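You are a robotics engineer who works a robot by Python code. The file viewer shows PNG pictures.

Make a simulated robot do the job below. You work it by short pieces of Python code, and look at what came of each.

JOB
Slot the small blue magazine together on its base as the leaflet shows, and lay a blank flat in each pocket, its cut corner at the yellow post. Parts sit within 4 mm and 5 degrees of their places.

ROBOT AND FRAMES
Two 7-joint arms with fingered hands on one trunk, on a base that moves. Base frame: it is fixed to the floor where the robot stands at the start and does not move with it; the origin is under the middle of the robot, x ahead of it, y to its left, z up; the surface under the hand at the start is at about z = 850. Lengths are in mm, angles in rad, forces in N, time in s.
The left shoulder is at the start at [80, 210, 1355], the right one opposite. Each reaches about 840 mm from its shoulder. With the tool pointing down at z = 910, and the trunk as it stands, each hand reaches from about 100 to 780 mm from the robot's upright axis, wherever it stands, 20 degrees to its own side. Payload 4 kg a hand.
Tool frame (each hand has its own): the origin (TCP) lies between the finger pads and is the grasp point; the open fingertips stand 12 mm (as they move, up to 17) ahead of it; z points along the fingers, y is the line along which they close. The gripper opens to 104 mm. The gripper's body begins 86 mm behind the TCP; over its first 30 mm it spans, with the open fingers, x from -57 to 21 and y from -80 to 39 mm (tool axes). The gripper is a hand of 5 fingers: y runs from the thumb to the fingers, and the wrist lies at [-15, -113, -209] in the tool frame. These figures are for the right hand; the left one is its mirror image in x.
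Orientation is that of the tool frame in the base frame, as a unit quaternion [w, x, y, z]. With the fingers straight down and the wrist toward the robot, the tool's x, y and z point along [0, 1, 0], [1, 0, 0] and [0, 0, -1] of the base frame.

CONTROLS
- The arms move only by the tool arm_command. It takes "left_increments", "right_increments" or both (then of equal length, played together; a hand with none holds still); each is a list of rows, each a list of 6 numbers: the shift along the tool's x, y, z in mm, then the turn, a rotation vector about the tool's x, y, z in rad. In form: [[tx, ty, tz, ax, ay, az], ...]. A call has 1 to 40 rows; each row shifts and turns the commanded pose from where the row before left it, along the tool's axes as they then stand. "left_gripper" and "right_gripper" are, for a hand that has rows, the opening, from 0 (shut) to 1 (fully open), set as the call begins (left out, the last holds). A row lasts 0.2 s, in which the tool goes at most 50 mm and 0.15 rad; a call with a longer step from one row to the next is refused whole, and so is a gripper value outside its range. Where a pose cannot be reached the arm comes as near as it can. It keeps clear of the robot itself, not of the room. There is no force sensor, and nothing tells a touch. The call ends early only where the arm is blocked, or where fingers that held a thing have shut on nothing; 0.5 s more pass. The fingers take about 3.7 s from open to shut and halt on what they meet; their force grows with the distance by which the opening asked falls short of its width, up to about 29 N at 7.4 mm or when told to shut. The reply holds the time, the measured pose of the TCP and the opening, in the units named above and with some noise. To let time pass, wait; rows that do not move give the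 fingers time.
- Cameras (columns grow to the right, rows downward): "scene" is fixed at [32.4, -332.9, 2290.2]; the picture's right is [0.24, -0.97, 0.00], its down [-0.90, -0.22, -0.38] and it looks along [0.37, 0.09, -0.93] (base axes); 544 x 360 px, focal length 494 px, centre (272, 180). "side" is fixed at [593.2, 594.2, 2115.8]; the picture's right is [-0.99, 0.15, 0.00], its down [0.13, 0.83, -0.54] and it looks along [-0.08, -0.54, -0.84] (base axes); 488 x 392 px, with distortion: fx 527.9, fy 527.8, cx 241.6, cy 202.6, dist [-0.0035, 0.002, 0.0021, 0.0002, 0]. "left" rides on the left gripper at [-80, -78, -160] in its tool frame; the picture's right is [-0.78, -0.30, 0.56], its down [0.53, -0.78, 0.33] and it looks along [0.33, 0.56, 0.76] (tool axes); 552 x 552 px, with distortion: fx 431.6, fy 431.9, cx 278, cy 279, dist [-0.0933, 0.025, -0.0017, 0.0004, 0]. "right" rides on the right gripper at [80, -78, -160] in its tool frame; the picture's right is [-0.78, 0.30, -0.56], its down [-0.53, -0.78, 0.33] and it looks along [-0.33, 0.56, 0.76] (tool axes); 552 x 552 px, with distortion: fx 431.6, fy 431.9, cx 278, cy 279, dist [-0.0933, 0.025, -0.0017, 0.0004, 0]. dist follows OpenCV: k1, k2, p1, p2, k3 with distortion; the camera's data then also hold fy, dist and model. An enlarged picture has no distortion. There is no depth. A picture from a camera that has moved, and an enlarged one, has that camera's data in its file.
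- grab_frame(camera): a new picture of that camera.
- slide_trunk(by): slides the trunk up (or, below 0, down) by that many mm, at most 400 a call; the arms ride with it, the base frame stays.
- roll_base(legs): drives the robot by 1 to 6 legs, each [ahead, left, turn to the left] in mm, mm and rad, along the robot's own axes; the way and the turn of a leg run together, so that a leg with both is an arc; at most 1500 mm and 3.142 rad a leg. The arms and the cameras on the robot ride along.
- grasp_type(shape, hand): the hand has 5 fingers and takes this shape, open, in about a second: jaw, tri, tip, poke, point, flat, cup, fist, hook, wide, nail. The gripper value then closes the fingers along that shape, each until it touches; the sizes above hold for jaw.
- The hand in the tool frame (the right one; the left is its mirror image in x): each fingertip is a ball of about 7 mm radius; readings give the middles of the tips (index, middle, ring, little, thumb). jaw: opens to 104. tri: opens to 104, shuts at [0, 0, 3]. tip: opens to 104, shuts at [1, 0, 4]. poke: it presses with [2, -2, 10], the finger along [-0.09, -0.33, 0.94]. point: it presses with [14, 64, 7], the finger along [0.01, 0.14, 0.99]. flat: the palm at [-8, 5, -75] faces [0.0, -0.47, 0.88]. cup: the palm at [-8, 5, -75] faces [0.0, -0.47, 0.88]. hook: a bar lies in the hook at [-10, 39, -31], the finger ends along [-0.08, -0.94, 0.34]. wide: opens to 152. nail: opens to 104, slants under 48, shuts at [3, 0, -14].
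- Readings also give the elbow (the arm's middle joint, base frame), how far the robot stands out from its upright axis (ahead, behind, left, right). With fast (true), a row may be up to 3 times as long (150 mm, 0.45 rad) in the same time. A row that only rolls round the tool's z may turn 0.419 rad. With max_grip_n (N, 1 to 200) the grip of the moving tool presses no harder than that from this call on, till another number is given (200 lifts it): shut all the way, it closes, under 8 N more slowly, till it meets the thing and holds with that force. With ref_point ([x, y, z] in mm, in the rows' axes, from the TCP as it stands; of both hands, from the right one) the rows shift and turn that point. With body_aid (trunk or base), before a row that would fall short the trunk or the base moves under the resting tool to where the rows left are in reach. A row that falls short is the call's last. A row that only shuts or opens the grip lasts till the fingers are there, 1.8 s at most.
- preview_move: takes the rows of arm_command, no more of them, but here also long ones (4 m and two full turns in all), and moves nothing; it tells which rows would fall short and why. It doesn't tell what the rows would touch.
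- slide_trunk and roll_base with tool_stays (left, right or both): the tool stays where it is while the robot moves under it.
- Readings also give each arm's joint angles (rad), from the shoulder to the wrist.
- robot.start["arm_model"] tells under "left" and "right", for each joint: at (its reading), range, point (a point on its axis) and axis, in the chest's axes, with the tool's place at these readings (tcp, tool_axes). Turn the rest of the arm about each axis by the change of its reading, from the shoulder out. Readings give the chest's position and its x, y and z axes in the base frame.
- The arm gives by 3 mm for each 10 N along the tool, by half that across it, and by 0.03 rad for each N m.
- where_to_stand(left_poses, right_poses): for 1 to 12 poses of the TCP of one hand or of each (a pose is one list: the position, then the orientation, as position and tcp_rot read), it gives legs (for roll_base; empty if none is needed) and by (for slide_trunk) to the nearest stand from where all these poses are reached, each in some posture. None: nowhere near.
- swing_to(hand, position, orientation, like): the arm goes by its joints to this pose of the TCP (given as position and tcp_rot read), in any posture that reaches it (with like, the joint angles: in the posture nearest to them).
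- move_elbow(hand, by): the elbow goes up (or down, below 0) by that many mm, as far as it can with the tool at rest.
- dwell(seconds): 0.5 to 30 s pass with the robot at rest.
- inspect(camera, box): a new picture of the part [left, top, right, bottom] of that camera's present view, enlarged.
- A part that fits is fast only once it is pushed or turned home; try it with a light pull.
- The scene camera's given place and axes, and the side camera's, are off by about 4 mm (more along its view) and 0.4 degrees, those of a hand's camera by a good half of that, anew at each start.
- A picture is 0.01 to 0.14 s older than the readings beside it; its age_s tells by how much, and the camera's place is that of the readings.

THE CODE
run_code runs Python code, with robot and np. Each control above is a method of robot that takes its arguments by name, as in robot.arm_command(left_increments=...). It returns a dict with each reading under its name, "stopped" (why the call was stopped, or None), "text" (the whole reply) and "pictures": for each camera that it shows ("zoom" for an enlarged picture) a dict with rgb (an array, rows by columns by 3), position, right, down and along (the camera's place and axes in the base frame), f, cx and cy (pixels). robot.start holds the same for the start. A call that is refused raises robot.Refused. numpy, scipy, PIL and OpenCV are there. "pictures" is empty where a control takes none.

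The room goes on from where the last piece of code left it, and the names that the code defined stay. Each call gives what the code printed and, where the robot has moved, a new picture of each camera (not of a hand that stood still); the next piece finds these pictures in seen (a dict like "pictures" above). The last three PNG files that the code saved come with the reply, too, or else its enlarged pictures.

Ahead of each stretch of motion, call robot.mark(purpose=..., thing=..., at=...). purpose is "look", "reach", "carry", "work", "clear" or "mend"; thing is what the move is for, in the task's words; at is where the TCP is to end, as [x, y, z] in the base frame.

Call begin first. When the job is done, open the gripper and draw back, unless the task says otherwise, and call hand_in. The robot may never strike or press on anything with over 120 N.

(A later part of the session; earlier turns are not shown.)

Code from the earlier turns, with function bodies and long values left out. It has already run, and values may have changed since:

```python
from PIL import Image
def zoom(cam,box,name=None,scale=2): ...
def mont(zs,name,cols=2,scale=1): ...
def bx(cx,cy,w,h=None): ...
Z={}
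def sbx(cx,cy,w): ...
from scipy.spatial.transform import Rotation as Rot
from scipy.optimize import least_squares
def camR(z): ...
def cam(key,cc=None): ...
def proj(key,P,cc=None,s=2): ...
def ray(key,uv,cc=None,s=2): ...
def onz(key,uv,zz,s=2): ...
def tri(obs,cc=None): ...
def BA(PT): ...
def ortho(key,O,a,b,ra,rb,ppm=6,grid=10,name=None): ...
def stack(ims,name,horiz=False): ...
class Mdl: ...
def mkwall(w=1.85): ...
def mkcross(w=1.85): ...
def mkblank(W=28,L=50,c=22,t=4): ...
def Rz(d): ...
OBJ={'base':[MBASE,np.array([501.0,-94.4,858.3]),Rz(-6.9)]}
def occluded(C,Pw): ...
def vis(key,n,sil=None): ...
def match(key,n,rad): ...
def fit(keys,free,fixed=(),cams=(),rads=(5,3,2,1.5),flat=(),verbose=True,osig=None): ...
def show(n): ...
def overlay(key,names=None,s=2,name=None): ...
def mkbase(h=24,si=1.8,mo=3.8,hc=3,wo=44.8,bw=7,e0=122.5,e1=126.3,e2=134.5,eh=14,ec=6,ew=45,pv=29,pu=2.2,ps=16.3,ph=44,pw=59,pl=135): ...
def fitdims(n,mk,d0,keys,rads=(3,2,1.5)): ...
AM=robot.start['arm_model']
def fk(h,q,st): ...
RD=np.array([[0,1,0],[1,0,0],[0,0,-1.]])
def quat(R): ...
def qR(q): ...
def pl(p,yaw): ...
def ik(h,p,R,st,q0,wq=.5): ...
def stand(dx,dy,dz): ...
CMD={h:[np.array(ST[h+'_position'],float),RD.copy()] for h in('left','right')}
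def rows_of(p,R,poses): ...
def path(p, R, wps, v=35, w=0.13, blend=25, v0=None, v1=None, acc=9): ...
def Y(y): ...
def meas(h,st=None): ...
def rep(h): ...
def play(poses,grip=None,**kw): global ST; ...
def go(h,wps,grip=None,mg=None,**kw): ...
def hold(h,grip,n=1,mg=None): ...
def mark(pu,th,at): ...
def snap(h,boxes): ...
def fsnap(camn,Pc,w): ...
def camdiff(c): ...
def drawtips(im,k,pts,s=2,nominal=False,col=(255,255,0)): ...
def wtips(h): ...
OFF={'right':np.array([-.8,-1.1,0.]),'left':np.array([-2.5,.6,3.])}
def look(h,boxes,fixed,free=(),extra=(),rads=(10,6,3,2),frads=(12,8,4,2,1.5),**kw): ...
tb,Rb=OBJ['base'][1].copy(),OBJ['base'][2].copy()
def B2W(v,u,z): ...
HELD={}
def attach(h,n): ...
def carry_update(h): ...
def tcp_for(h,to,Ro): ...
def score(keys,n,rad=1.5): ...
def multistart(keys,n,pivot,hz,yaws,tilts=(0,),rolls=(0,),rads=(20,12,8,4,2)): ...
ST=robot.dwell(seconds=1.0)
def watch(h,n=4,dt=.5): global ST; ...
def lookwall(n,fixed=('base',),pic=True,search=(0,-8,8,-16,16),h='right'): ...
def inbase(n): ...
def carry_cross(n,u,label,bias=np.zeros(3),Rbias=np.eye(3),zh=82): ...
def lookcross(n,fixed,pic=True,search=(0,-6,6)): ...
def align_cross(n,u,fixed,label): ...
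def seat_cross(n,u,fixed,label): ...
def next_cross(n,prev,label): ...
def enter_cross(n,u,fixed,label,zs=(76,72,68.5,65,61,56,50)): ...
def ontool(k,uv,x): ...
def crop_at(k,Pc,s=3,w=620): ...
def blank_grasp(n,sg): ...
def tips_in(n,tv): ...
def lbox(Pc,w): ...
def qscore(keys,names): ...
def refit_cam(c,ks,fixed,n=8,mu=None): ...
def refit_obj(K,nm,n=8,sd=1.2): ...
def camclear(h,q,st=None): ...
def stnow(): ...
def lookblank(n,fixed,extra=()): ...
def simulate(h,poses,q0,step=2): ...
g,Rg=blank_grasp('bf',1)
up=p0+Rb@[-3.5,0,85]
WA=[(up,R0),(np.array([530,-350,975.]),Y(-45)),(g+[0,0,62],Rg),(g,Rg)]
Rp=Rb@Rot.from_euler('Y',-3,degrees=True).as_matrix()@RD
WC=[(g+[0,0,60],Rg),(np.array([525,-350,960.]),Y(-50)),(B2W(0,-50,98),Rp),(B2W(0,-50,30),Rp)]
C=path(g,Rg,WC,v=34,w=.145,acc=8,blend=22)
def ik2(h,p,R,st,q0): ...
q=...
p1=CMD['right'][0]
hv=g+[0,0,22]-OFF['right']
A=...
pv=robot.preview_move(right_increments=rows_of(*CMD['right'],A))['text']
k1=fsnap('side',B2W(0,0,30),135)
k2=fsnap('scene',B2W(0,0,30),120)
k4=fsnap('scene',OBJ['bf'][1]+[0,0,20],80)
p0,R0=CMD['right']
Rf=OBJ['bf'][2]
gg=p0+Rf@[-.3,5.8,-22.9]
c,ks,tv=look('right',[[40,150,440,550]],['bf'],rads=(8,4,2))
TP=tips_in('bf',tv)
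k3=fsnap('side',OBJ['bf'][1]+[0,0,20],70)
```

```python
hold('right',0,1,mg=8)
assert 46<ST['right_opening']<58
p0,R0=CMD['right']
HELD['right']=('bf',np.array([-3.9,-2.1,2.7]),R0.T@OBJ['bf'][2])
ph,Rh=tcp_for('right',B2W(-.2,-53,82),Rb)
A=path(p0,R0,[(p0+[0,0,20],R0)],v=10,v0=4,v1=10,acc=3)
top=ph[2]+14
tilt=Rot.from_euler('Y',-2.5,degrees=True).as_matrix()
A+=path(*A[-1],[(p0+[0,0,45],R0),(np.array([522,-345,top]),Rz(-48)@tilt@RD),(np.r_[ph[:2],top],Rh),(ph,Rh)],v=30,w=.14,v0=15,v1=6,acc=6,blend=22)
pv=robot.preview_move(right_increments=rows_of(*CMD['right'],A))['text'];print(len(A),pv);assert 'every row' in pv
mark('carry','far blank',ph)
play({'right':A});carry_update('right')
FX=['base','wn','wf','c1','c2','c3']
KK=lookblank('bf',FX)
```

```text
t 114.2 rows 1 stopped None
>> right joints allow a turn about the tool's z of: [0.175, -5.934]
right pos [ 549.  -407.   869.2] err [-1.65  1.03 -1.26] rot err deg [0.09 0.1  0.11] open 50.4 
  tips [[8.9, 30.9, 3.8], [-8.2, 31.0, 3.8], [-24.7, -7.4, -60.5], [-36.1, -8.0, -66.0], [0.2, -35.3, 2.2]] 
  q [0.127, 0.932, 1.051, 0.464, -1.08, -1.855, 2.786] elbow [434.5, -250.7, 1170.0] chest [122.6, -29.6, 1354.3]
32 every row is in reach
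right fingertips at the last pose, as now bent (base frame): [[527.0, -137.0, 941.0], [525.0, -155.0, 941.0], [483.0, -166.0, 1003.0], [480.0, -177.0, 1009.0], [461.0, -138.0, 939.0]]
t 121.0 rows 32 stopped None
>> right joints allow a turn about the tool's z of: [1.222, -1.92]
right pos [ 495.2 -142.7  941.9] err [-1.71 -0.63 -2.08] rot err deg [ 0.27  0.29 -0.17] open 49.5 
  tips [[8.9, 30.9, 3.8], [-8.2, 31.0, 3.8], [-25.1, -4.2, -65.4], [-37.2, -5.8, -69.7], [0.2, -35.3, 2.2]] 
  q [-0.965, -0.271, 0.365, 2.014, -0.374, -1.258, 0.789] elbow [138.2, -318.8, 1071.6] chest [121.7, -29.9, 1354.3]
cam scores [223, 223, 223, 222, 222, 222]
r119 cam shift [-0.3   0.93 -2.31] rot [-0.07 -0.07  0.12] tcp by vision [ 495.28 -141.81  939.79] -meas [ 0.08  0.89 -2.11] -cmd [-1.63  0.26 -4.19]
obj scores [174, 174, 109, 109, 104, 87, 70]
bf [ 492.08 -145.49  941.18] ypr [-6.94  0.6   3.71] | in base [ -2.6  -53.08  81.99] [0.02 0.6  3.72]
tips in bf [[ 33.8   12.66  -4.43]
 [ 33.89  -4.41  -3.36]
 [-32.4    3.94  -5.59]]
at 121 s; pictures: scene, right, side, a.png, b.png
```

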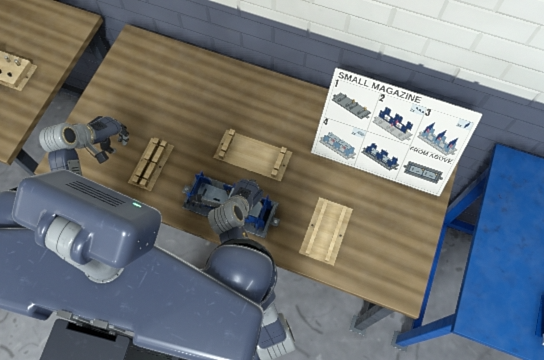

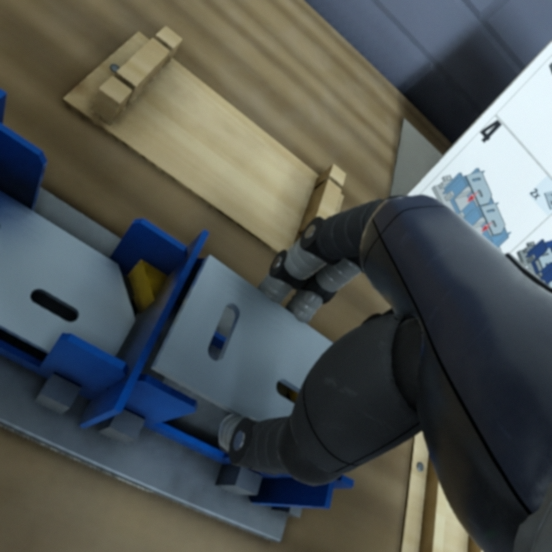

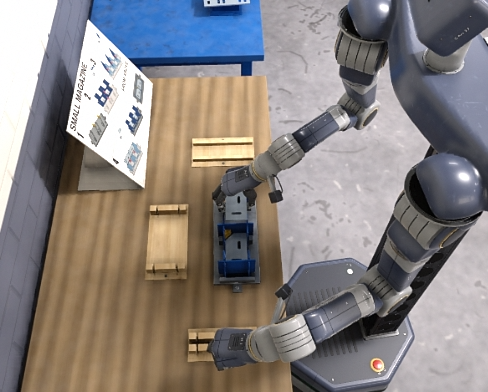

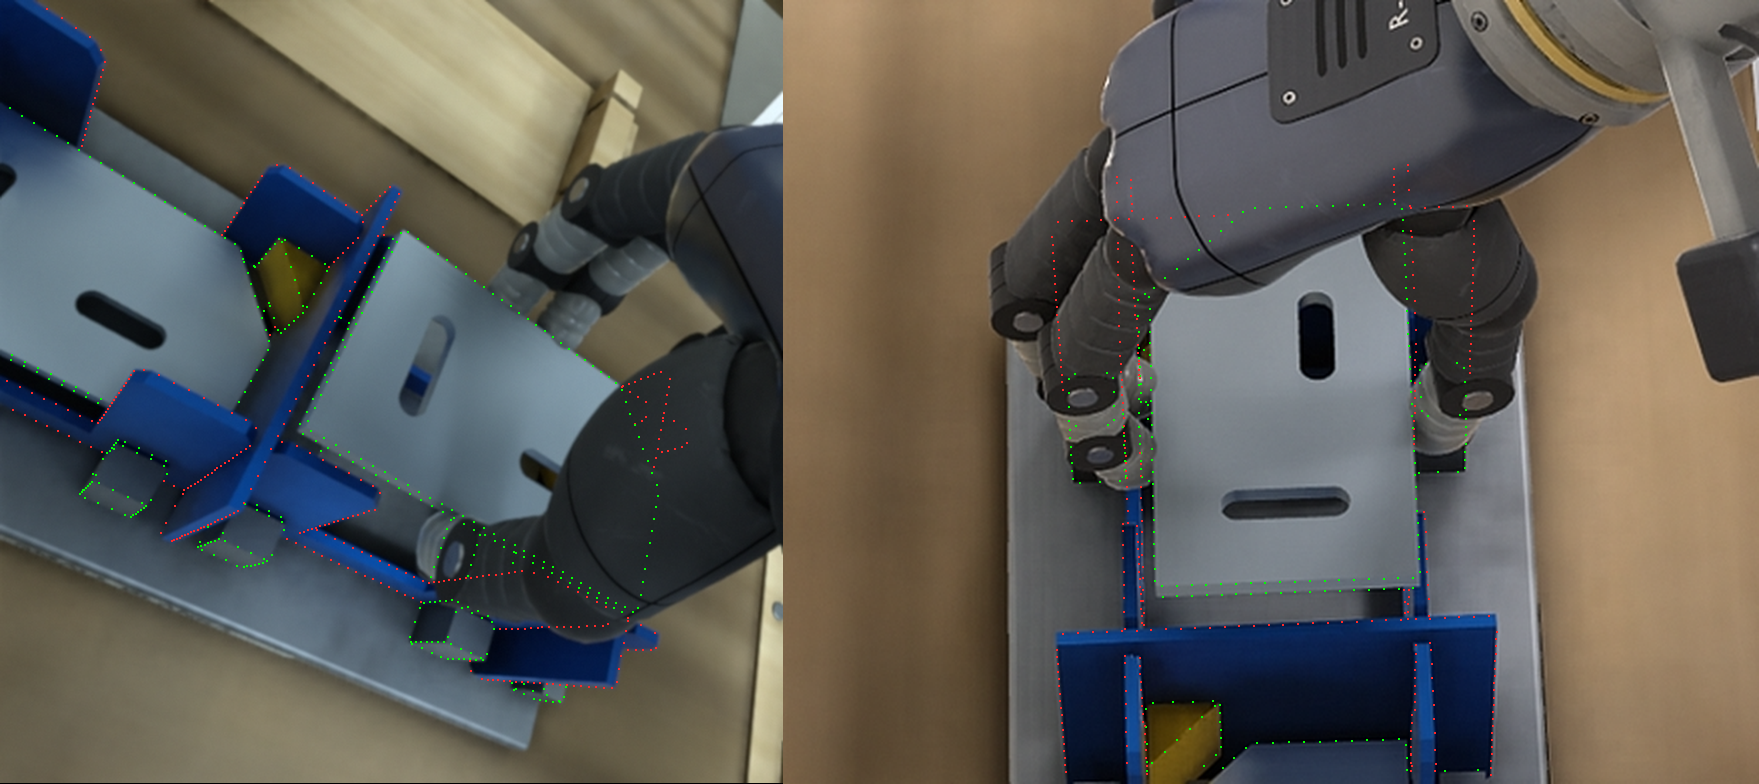

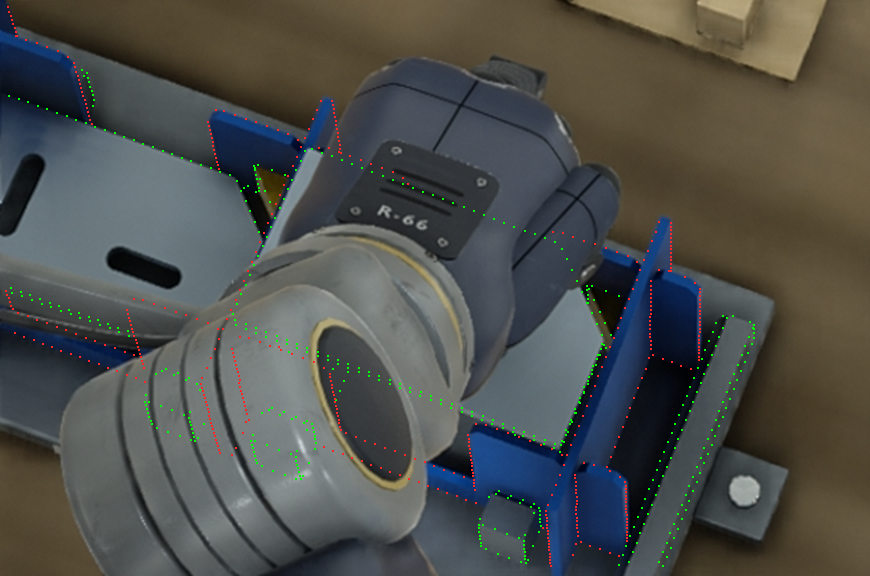

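```python
attach('right','bf')
Rt_=Rb@Rot.from_euler('ZYX',[0,-2.0,0.8],degrees=True).as_matrix()
ph,Rh=tcp_for('right',B2W(-.2,-53,77.3),Rt_)
mark('carry','far blank',ph)
go('right',[(ph,Rh)],v=3,w=.025,acc=3);carry_update('right')
KK=lookblank('bf',FX+['bn'])
```

```text
in hand [-3.98 -4.5   2.6 ]
t 121.8 rows 3 stopped None
>> right joints allow a turn about the tool's z of: [3.316, -1.396]
right pos [ 497.6 -141.5  938.4] err [-1.6   0.63 -0.87] rot err deg [-0.07  0.29 -0.04] open 49.5 
  tips [[8.9, 30.9, 3.8], [-8.2, 31.0, 3.8], [-25.1, -4.2, -65.4], [-37.2, -5.8, -69.7], [0.2, -35.3, 2.2]] 
  q [-0.99, -0.269, 0.323, 1.988, -0.485, -1.26, 0.843] elbow [138.4, -319.4, 1069.5] chest [121.6, -29.7, 1354.3]
cam scores [265, 265, 265, 265, 265, 114]
r122 cam shift [-0.22  1.32 -2.14] rot [-0.2  -0.02 -0.05] tcp by vision [ 497.33 -140.77  936.63] -meas [-0.27  0.73 -1.77] -cmd [-1.87  1.36 -2.64]
obj scores [170, 170, 168, 168, 167, 143, 107]
bf [ 494.38 -144.16  938.79] ypr [-6.42 -2.34  1.46] | in base [ -0.48 -51.48  79.61] [ 0.54 -2.34  1.47]
tips in bf [[ 33.59  11.99  -5.51]
 [ 33.51  -5.05  -4.1 ]
 [-32.71   3.91  -6.12]]
at 122 s; pictures: scene, right, side, a.png, b.png
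```

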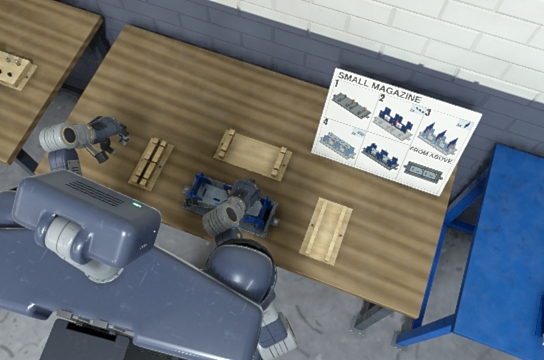

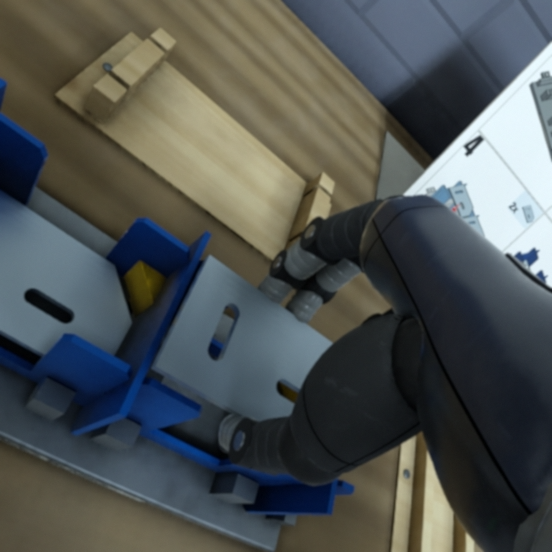

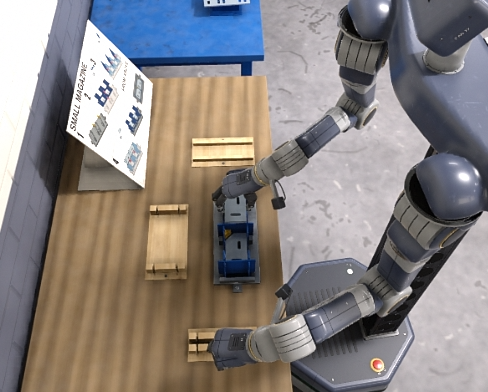

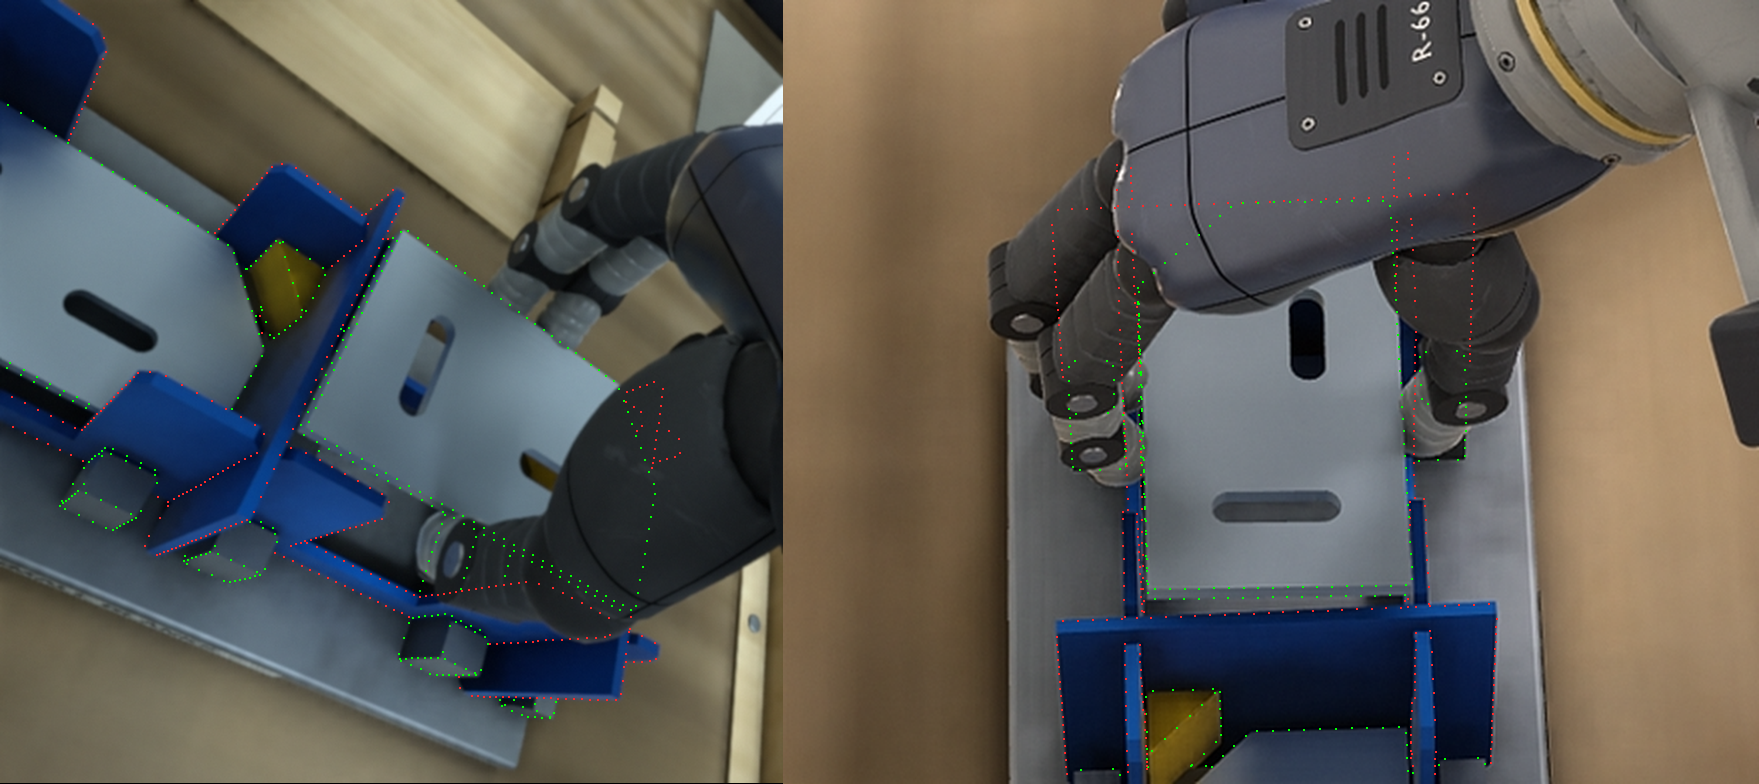

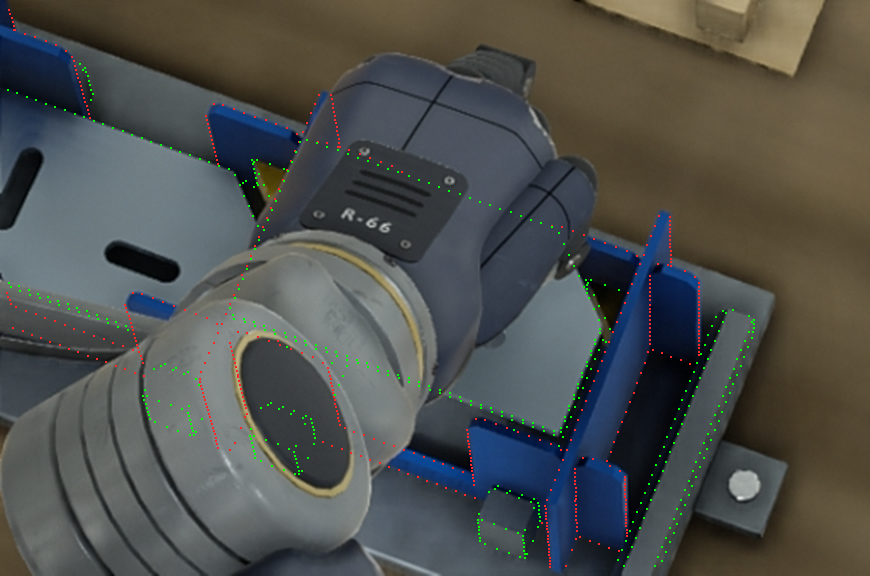

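```python
attach('right','bf');p0,R0=CMD['right'];R1=Rz(-.4)@R0
mark('carry','far blank',p0-[0,0,50])
play({'right':[(p0+Rb@[.3,-1.5,-3],R1)]});carry_update('right')
KK=lookblank('bf',FX+['bn'])
t,e=inbase('bf')
if abs(t[0]+.2)<1.0 and abs(t[1]+53)<1.0:
    attach('right','bf');p0,R0=CMD['right']
    play({'right':[(p0+Rb@[-.2-t[0],-53-t[1],-d],R0) for d in(3,6,10)]});carry_update('right')
    KK=lookblank('bf',FX+['bn'])
```

```text
in hand [-2.59 -4.57  0.21]
t 122.5 rows 1 stopped None
>> right joints allow a turn about the tool's z of: [3.316, -1.571]
right pos [ 498.  -143.4  935.5] err [-1.32  0.25 -0.77] rot err deg [ 0.02  0.19 -0.05] open 49.5 
  tips [[8.9, 30.9, 3.8], [-8.2, 31.0, 3.8], [-25.1, -4.2, -65.4], [-37.2, -5.8, -69.7], [0.2, -35.3, 2.2]] 
  q [-0.986, -0.267, 0.323, 1.977, -0.489, -1.257, 0.852] elbow [138.4, -319.4, 1069.5] chest [121.8, -29.6, 1354.3]
cam scores [248, 248, 121, 54, 53, 51]
r125 cam shift [-1.71  1.88 -2.76] rot [-0.1  -0.07 -0.01] tcp by vision [ 496.47 -141.8   933.02] -meas [-1.53  1.6  -2.48] -cmd [-2.85  1.86 -3.25]
obj scores [173, 173, 173, 173, 173, 173, 110]
bf [ 495.4  -145.32  936.29] ypr [-7.39 -2.03  0.46] | in base [  0.67 -52.51  77.1 ] [-0.43 -2.03  0.47]
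tips in bf [[ 31.55  12.33  -6.06]
 [ 31.64  -4.73  -5.01]
 [-34.65   3.58  -7.35]]
in hand [-2.16 -3.66 -0.24]
t 123.3 rows 3 stopped None
>> right joints allow a turn about the tool's z of: [3.316, -1.571]
right pos [ 495.2 -143.5  926.1] err [-3.19  0.54 -0.17] rot err deg [ 0.02  0.19 -0.05] open 49.5 
  tips [[8.9, 30.9, 3.8], [-8.2, 31.0, 3.8], [-25.1, -4.2, -65.4], [-37.2, -5.8, -69.7], [0.2, -35.3, 2.2]] 
  q [-0.984, -0.279, 0.314, 1.953, -0.497, -1.229, 0.878] elbow [136.4, -323.2, 1073.4] chest [121.7, -29.7, 1354.3]
cam scores [252, 252, 252, 251, 251, 251]
r128 cam shift [-1.    0.94 -2.52] rot [-0.15 -0.16 -0.11] tcp by vision [ 494.41 -143.1   924.06] -meas [-0.79  0.4  -2.04] -cmd [-3.98  0.94 -2.22]
obj scores [123, 122, 122, 122, 117, 95, 74]
bf [ 493.94 -145.85  926.31] ypr [-7.23 -2.15  0.71] | in base [ -0.71 -53.2   67.12] [-0.27 -2.15  0.72]
tips in bf [[ 31.13  11.33  -5.08]
 [ 31.14  -5.73  -3.95]
 [-35.11   2.87  -6.3 ]]
at 123 s; pictures: scene, right, side, a.png, b.png
```

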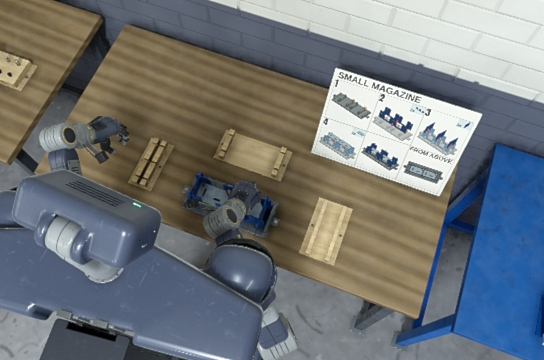

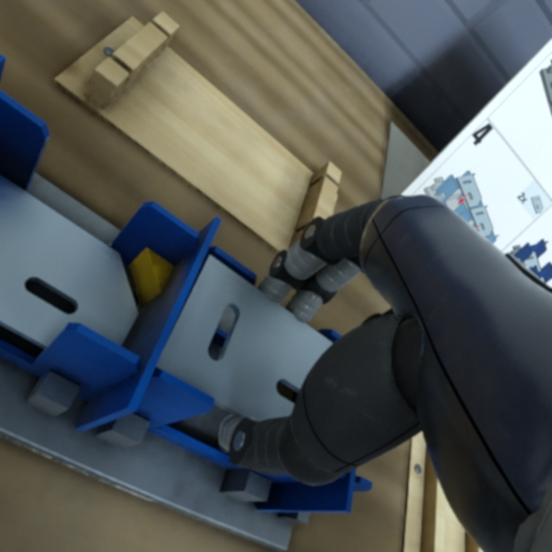

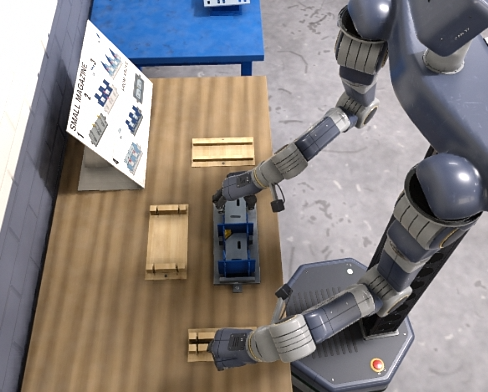

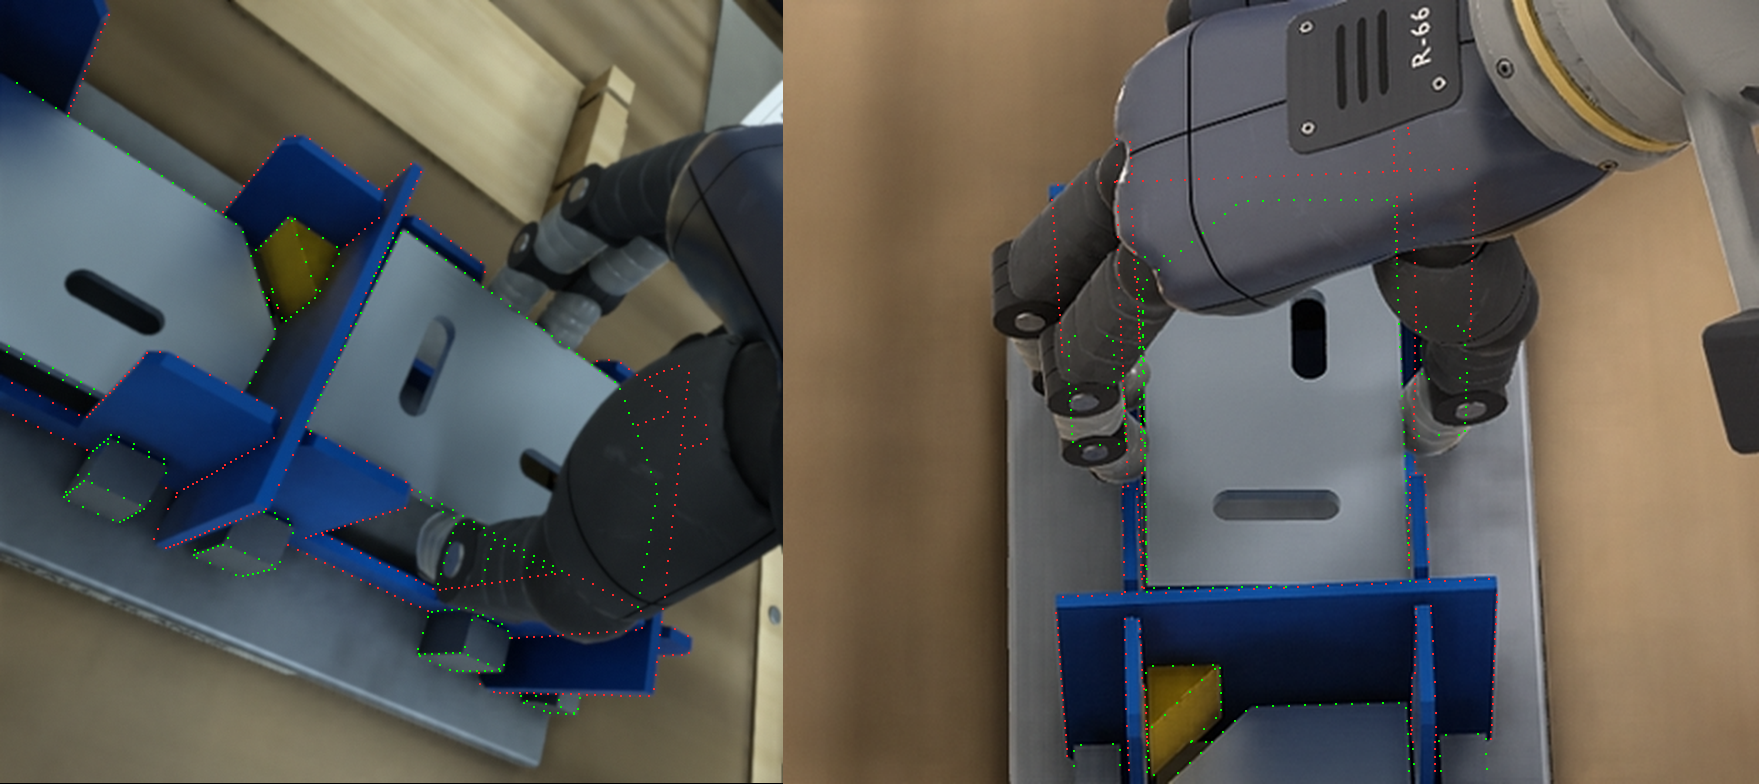

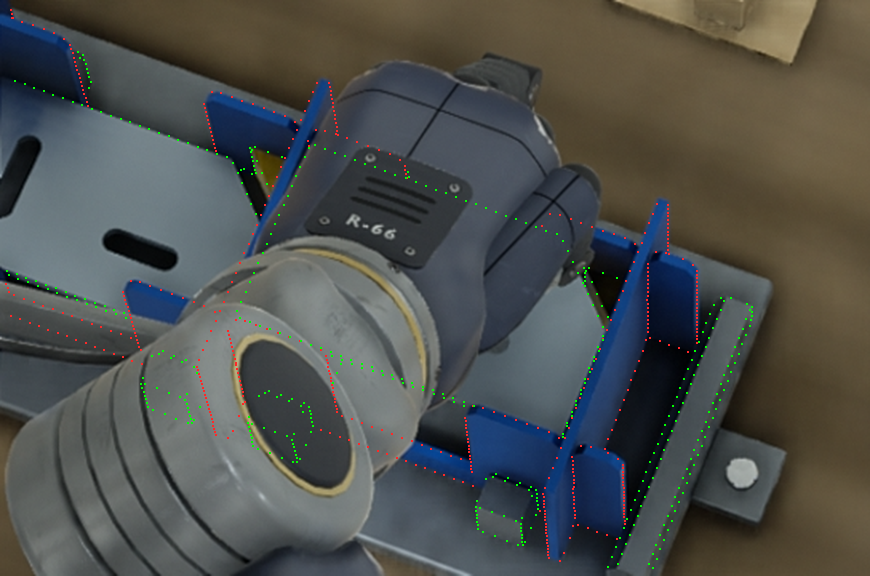

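```python
attach('right','bf');p0,R0=CMD['right']
mark('carry','far blank',p0+Rb@[.4,.1,-37.4])
go('right',[(p0+Rb@[.4,.1,-37.4],R0)],v=7,v0=5,v1=2.5,acc=2);carry_update('right')
KK=lookblank('bf',FX+['bn'])
```

```text
in hand [-2.37 -4.16 -0.29]
t 125.0 rows 7 stopped None
>> right joints allow a turn about the tool's z of: [3.142, -1.571]
right pos [ 496.2 -143.6  889. ] err [-2.6   0.4   0.13] rot err deg [0.02 0.2  0.04] open 49.3 
  tips [[8.9, 30.9, 3.8], [-8.2, 31.0, 3.8], [-25.1, -4.2, -65.4], [-37.2, -5.8, -69.7], [0.2, -35.3, 2.2]] 
  q [-0.977, -0.298, 0.293, 1.843, -0.529, -1.121, 0.958] elbow [135.8, -326.4, 1072.4] chest [121.8, -29.8, 1354.3]
cam scores [227, 227, 227, 227, 227, 154]
r131 cam shift [-1.37  2.16 -1.88] rot [-0.04  0.09  0.  ] tcp by vision [ 494.59 -141.54  887.05] -meas [-1.61  2.06 -1.95] -cmd [-4.21  2.46 -1.82]
obj scores [62, 61, 61, 61, 60, 49, 41]
bf [ 493.92 -146.16  890.25] ypr [-7.2  -1.65 -2.56] | in base [ -0.69 -53.51  31.07] [-0.24 -1.66 -2.55]
tips in bf [[ 31.07  13.62  -5.15]
 [ 31.13  -3.48  -5.02]
 [-35.14   5.06  -7.13]]
at 125 s; pictures: scene, right, side, a.png, b.png
```

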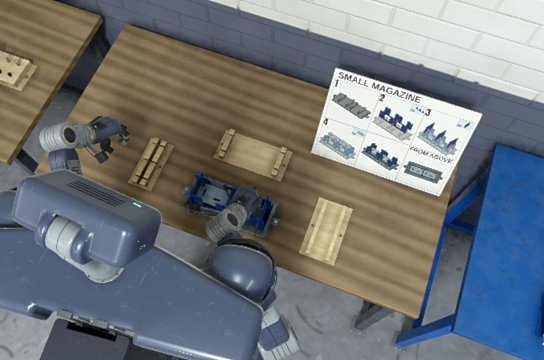

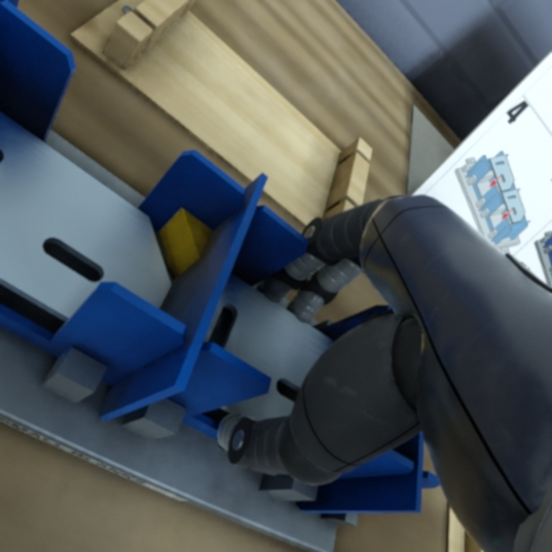

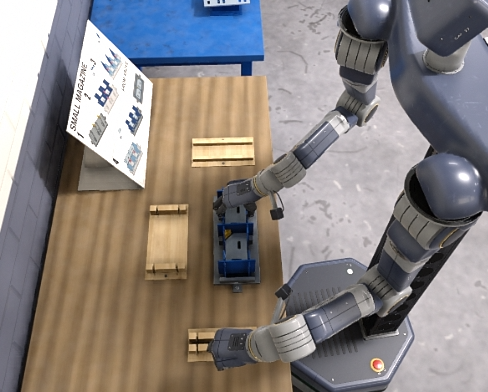

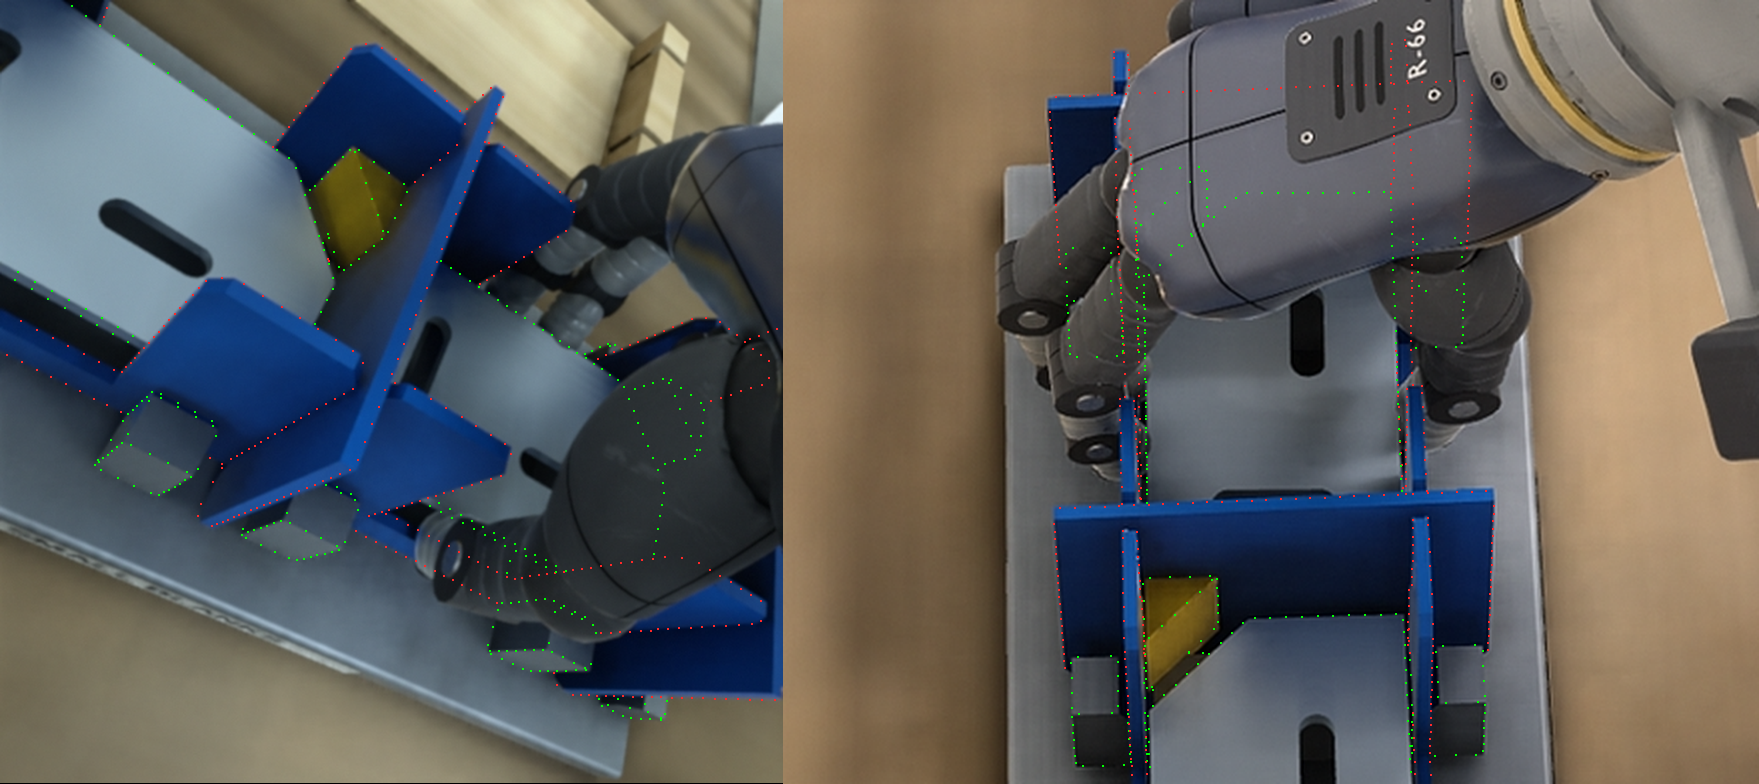

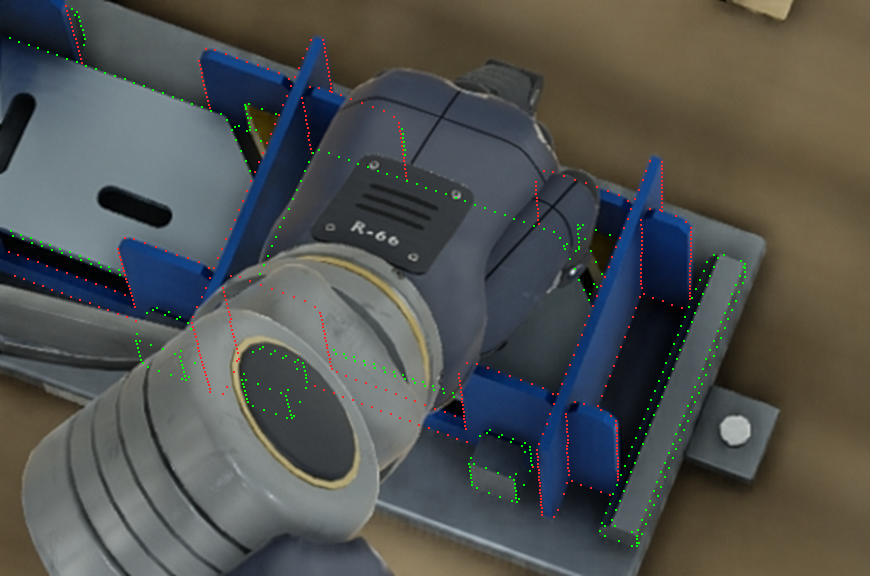

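```python
p0,R0=CMD['right'];end=np.array([510,-370,1050.])
mark('clear','far blank',end)
play({'right':[(p0+Rb@[d,0,0],R0) for d in(-.2,-.6,-1.2,-1.9,-2.5)]},{'right':.70})
assert ST['right_opening']>62
p1=CMD['right'][0]
A=path(p1,R0,[(p1+[0,0,30],R0)],v=14,v0=6,v1=14,acc=4)
A+=path(*A[-1],[(p1+[0,0,92],R0),(end,Y(-5))],v=36,v0=20,v1=8,acc=8,blend=25)
play({'right':A,'left':[tuple(CMD['left'])]},{'right':1.0,'left':1.0})
K=[fsnap('side',B2W(0,u,35),85) for u in(55,-55)]+[fsnap('scene',B2W(0,u,35),85) for u in(50,-50)]
OBJ['bf'][1]=B2W(0,-53,28.2);OBJ['bf'][2]=Rb.copy()
fit(K,['wn','wf','c1','c2','c3','bn','bf'],rads=(5,3,2,1.5),osig=(5,.1))
k1=fsnap('side',B2W(0,0,30),125);k2=fsnap('scene',B2W(0,0,30),115)
stack([Image.fromarray(Z[k]['rgb']).resize((int(Z[k]['rgb'].shape[1]*1.85),int(Z[k]['rgb'].shape[0]*1.85)),Image.LANCZOS) for k in(k1,k2)],'a.png',True)
```

```text
t 127.1 rows 5 stopped None
>> right joints allow a turn about the tool's z of: [3.142, -1.571]
right pos [ 494.8 -142.8  888.1] err [-1.51  0.89 -0.77] rot err deg [ 0.03  0.19 -0.21] open 75.5 
  tips [[9.3, 44.1, 5.1], [-8.4, 43.8, 3.9], [-24.7, -6.4, -55.1], [-36.0, -7.8, -61.6], [-0.2, -45.0, 2.7]] 
  q [-0.977, -0.3, 0.286, 1.843, -0.534, -1.124, 0.967] elbow [135.8, -326.8, 1074.9] chest [121.5, -29.6, 1354.3]
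t 130.9 rows 14 stopped None
>> left joints allow a turn about the tool's z of: [3.142, -4.189]
>> right joints allow a turn about the tool's z of: [4.189, -0.524]
right pos [ 507.1 -368.7 1049.2] err [-2.9  1.3 -0.8] rot err deg [ 0.08 -0.08  0.06] open 95.6 
  tips [[8.6, 59.2, 3.0], [-8.1, 57.6, 4.1], [-24.7, -6.4, -55.1], [-36.0, -7.8, -61.6], [0.1, -59.4, 1.5]] 
  q [-0.454, 0.269, 1.187, 2.142, 0.154, -1.728, -0.634] elbow [255.6, -191.5, 1062.7] chest [121.1, -30.3, 1353.1]
left pos [558.  253.7 987.3] err [-2.  -1.3  2.3] rot err deg [ 0.35  0.1  -0.2 ] open 98.0 
  tips [[-9.7, 58.9, 3.5], [7.9, 58.7, 3.9], [24.4, -7.4, -56.2], [36.7, -8.0, -62.3], [-0.1, -59.2, 1.0]] 
  q [0.403, 0.138, 0.061, 1.861, 0.443, -1.529, -0.731] elbow [219.1, 185.5, 1055.0] chest [121.1, -30.3, 1353.1]
wn [470.16 -89.79 859.07] ypr [-6.85  0.06  0.16] | in base [-31.1   -0.43  -0.11] [0.11 0.06 0.17]
wf [532.28 -96.43 858.83] ypr [-6.83 -0.2   0.02] | in base [31.36  0.51 -0.34] [ 0.13 -0.21  0.04]
c1 [ 488.7  -198.2   859.61] ypr [-96.07  -0.01  -0.08] | in base [   0.44 -105.8     0.41] [-89.11   0.    -0.08]
c2 [501.13 -93.37 859.64] ypr [-96.07   0.2   -0.  ] | in base [ 0.07 -0.23  0.46] [-89.11   0.21   0.  ]
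c3 [513.99  11.98 859.92] ypr [-96.11  -0.19  -0.07] | in base [  0.07 105.9    0.76] [-89.15  -0.18  -0.06]
bn [507.67 -39.86 887.09] ypr [-6.87 -0.42 -0.04] | in base [ 0.08 53.67 27.93] [ 0.09 -0.42 -0.03]
bf [ 493.22 -146.46  886.77] ypr [-6.99 -0.72 -0.52] | in base [ -1.35 -53.89  27.58] [-0.03 -0.73 -0.51]
at 136 s; pictures: scene, right, left, side, a.png
```

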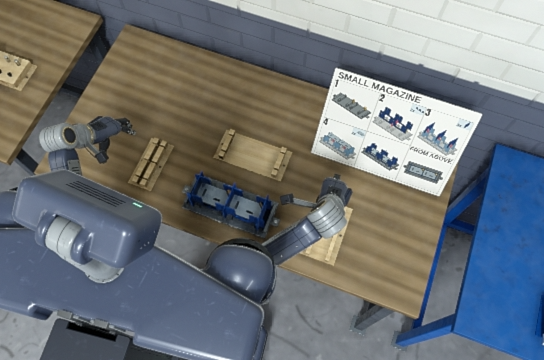

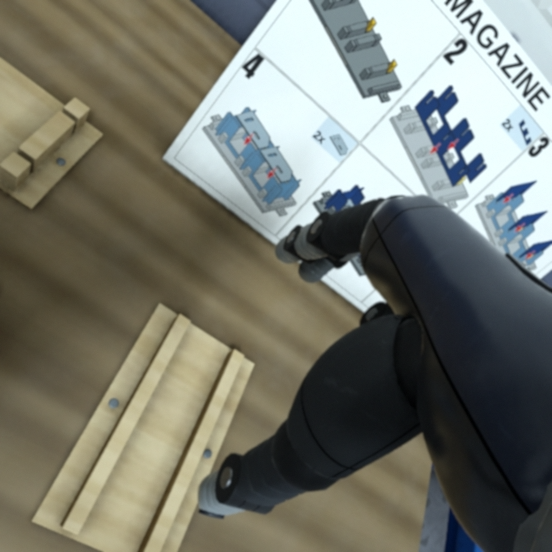

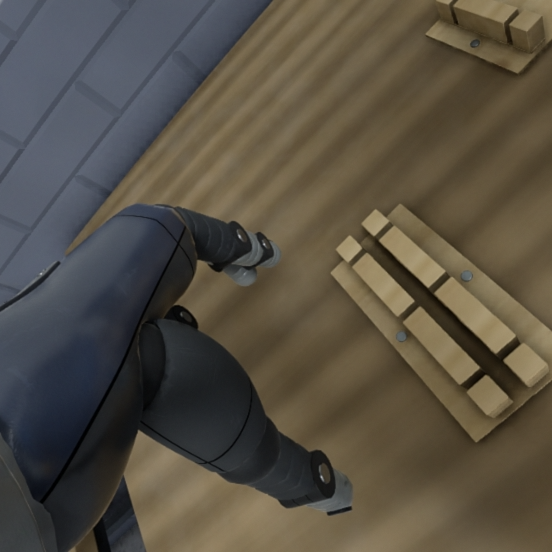

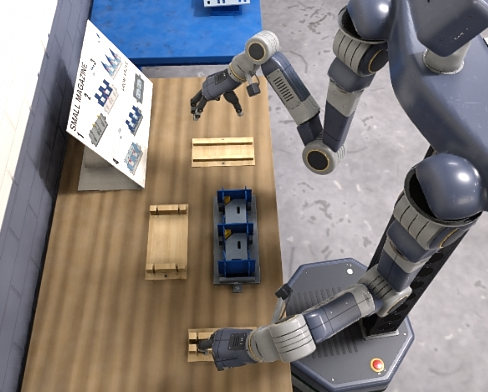

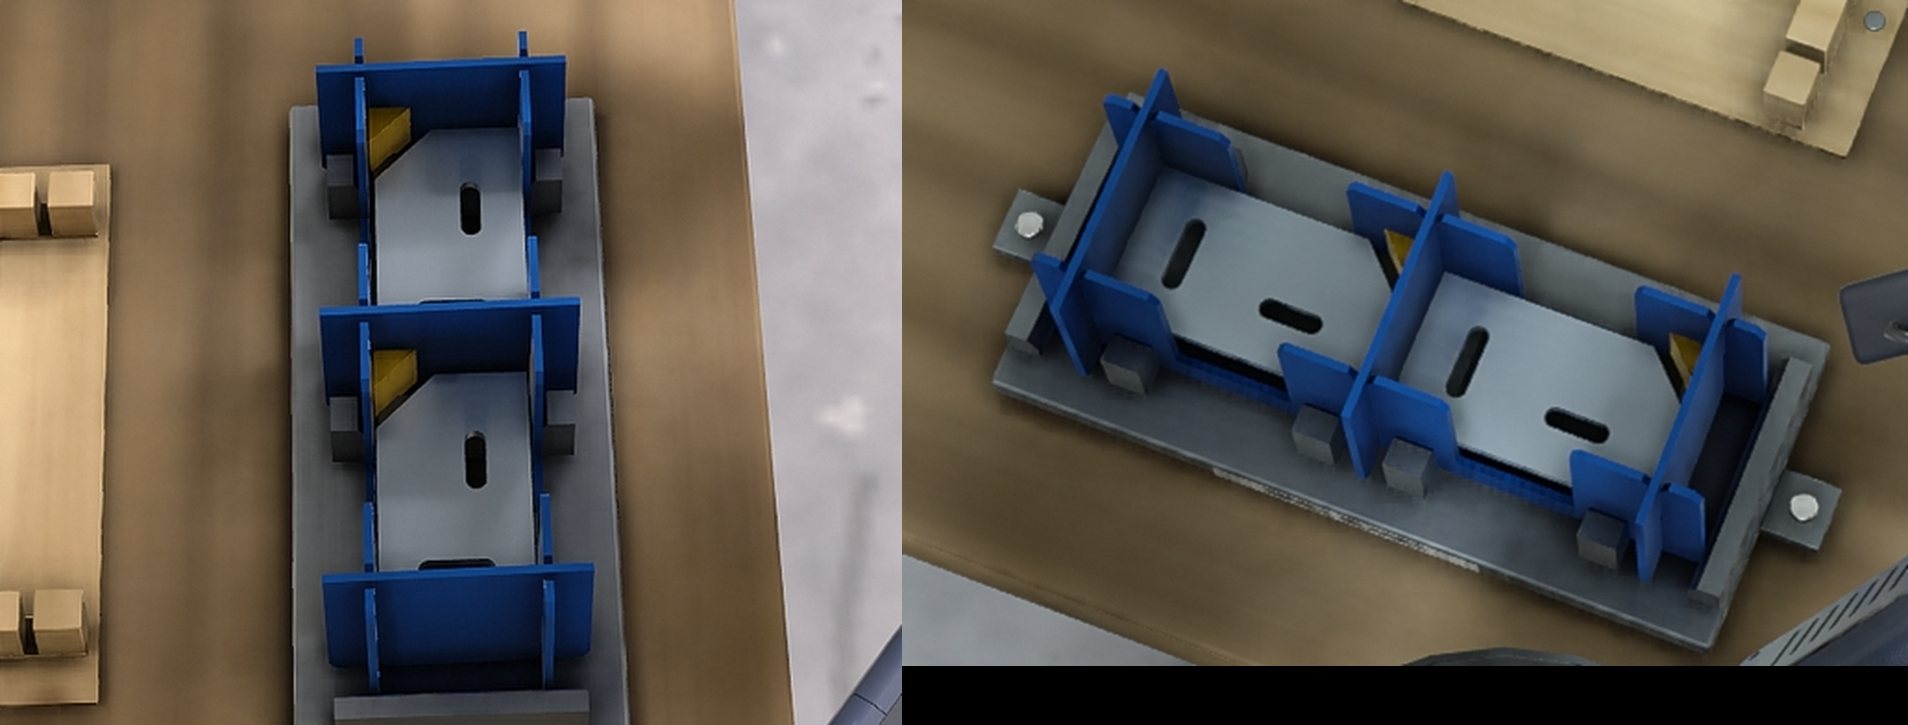

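Request:
hand_in()

```text
Handed in.
```

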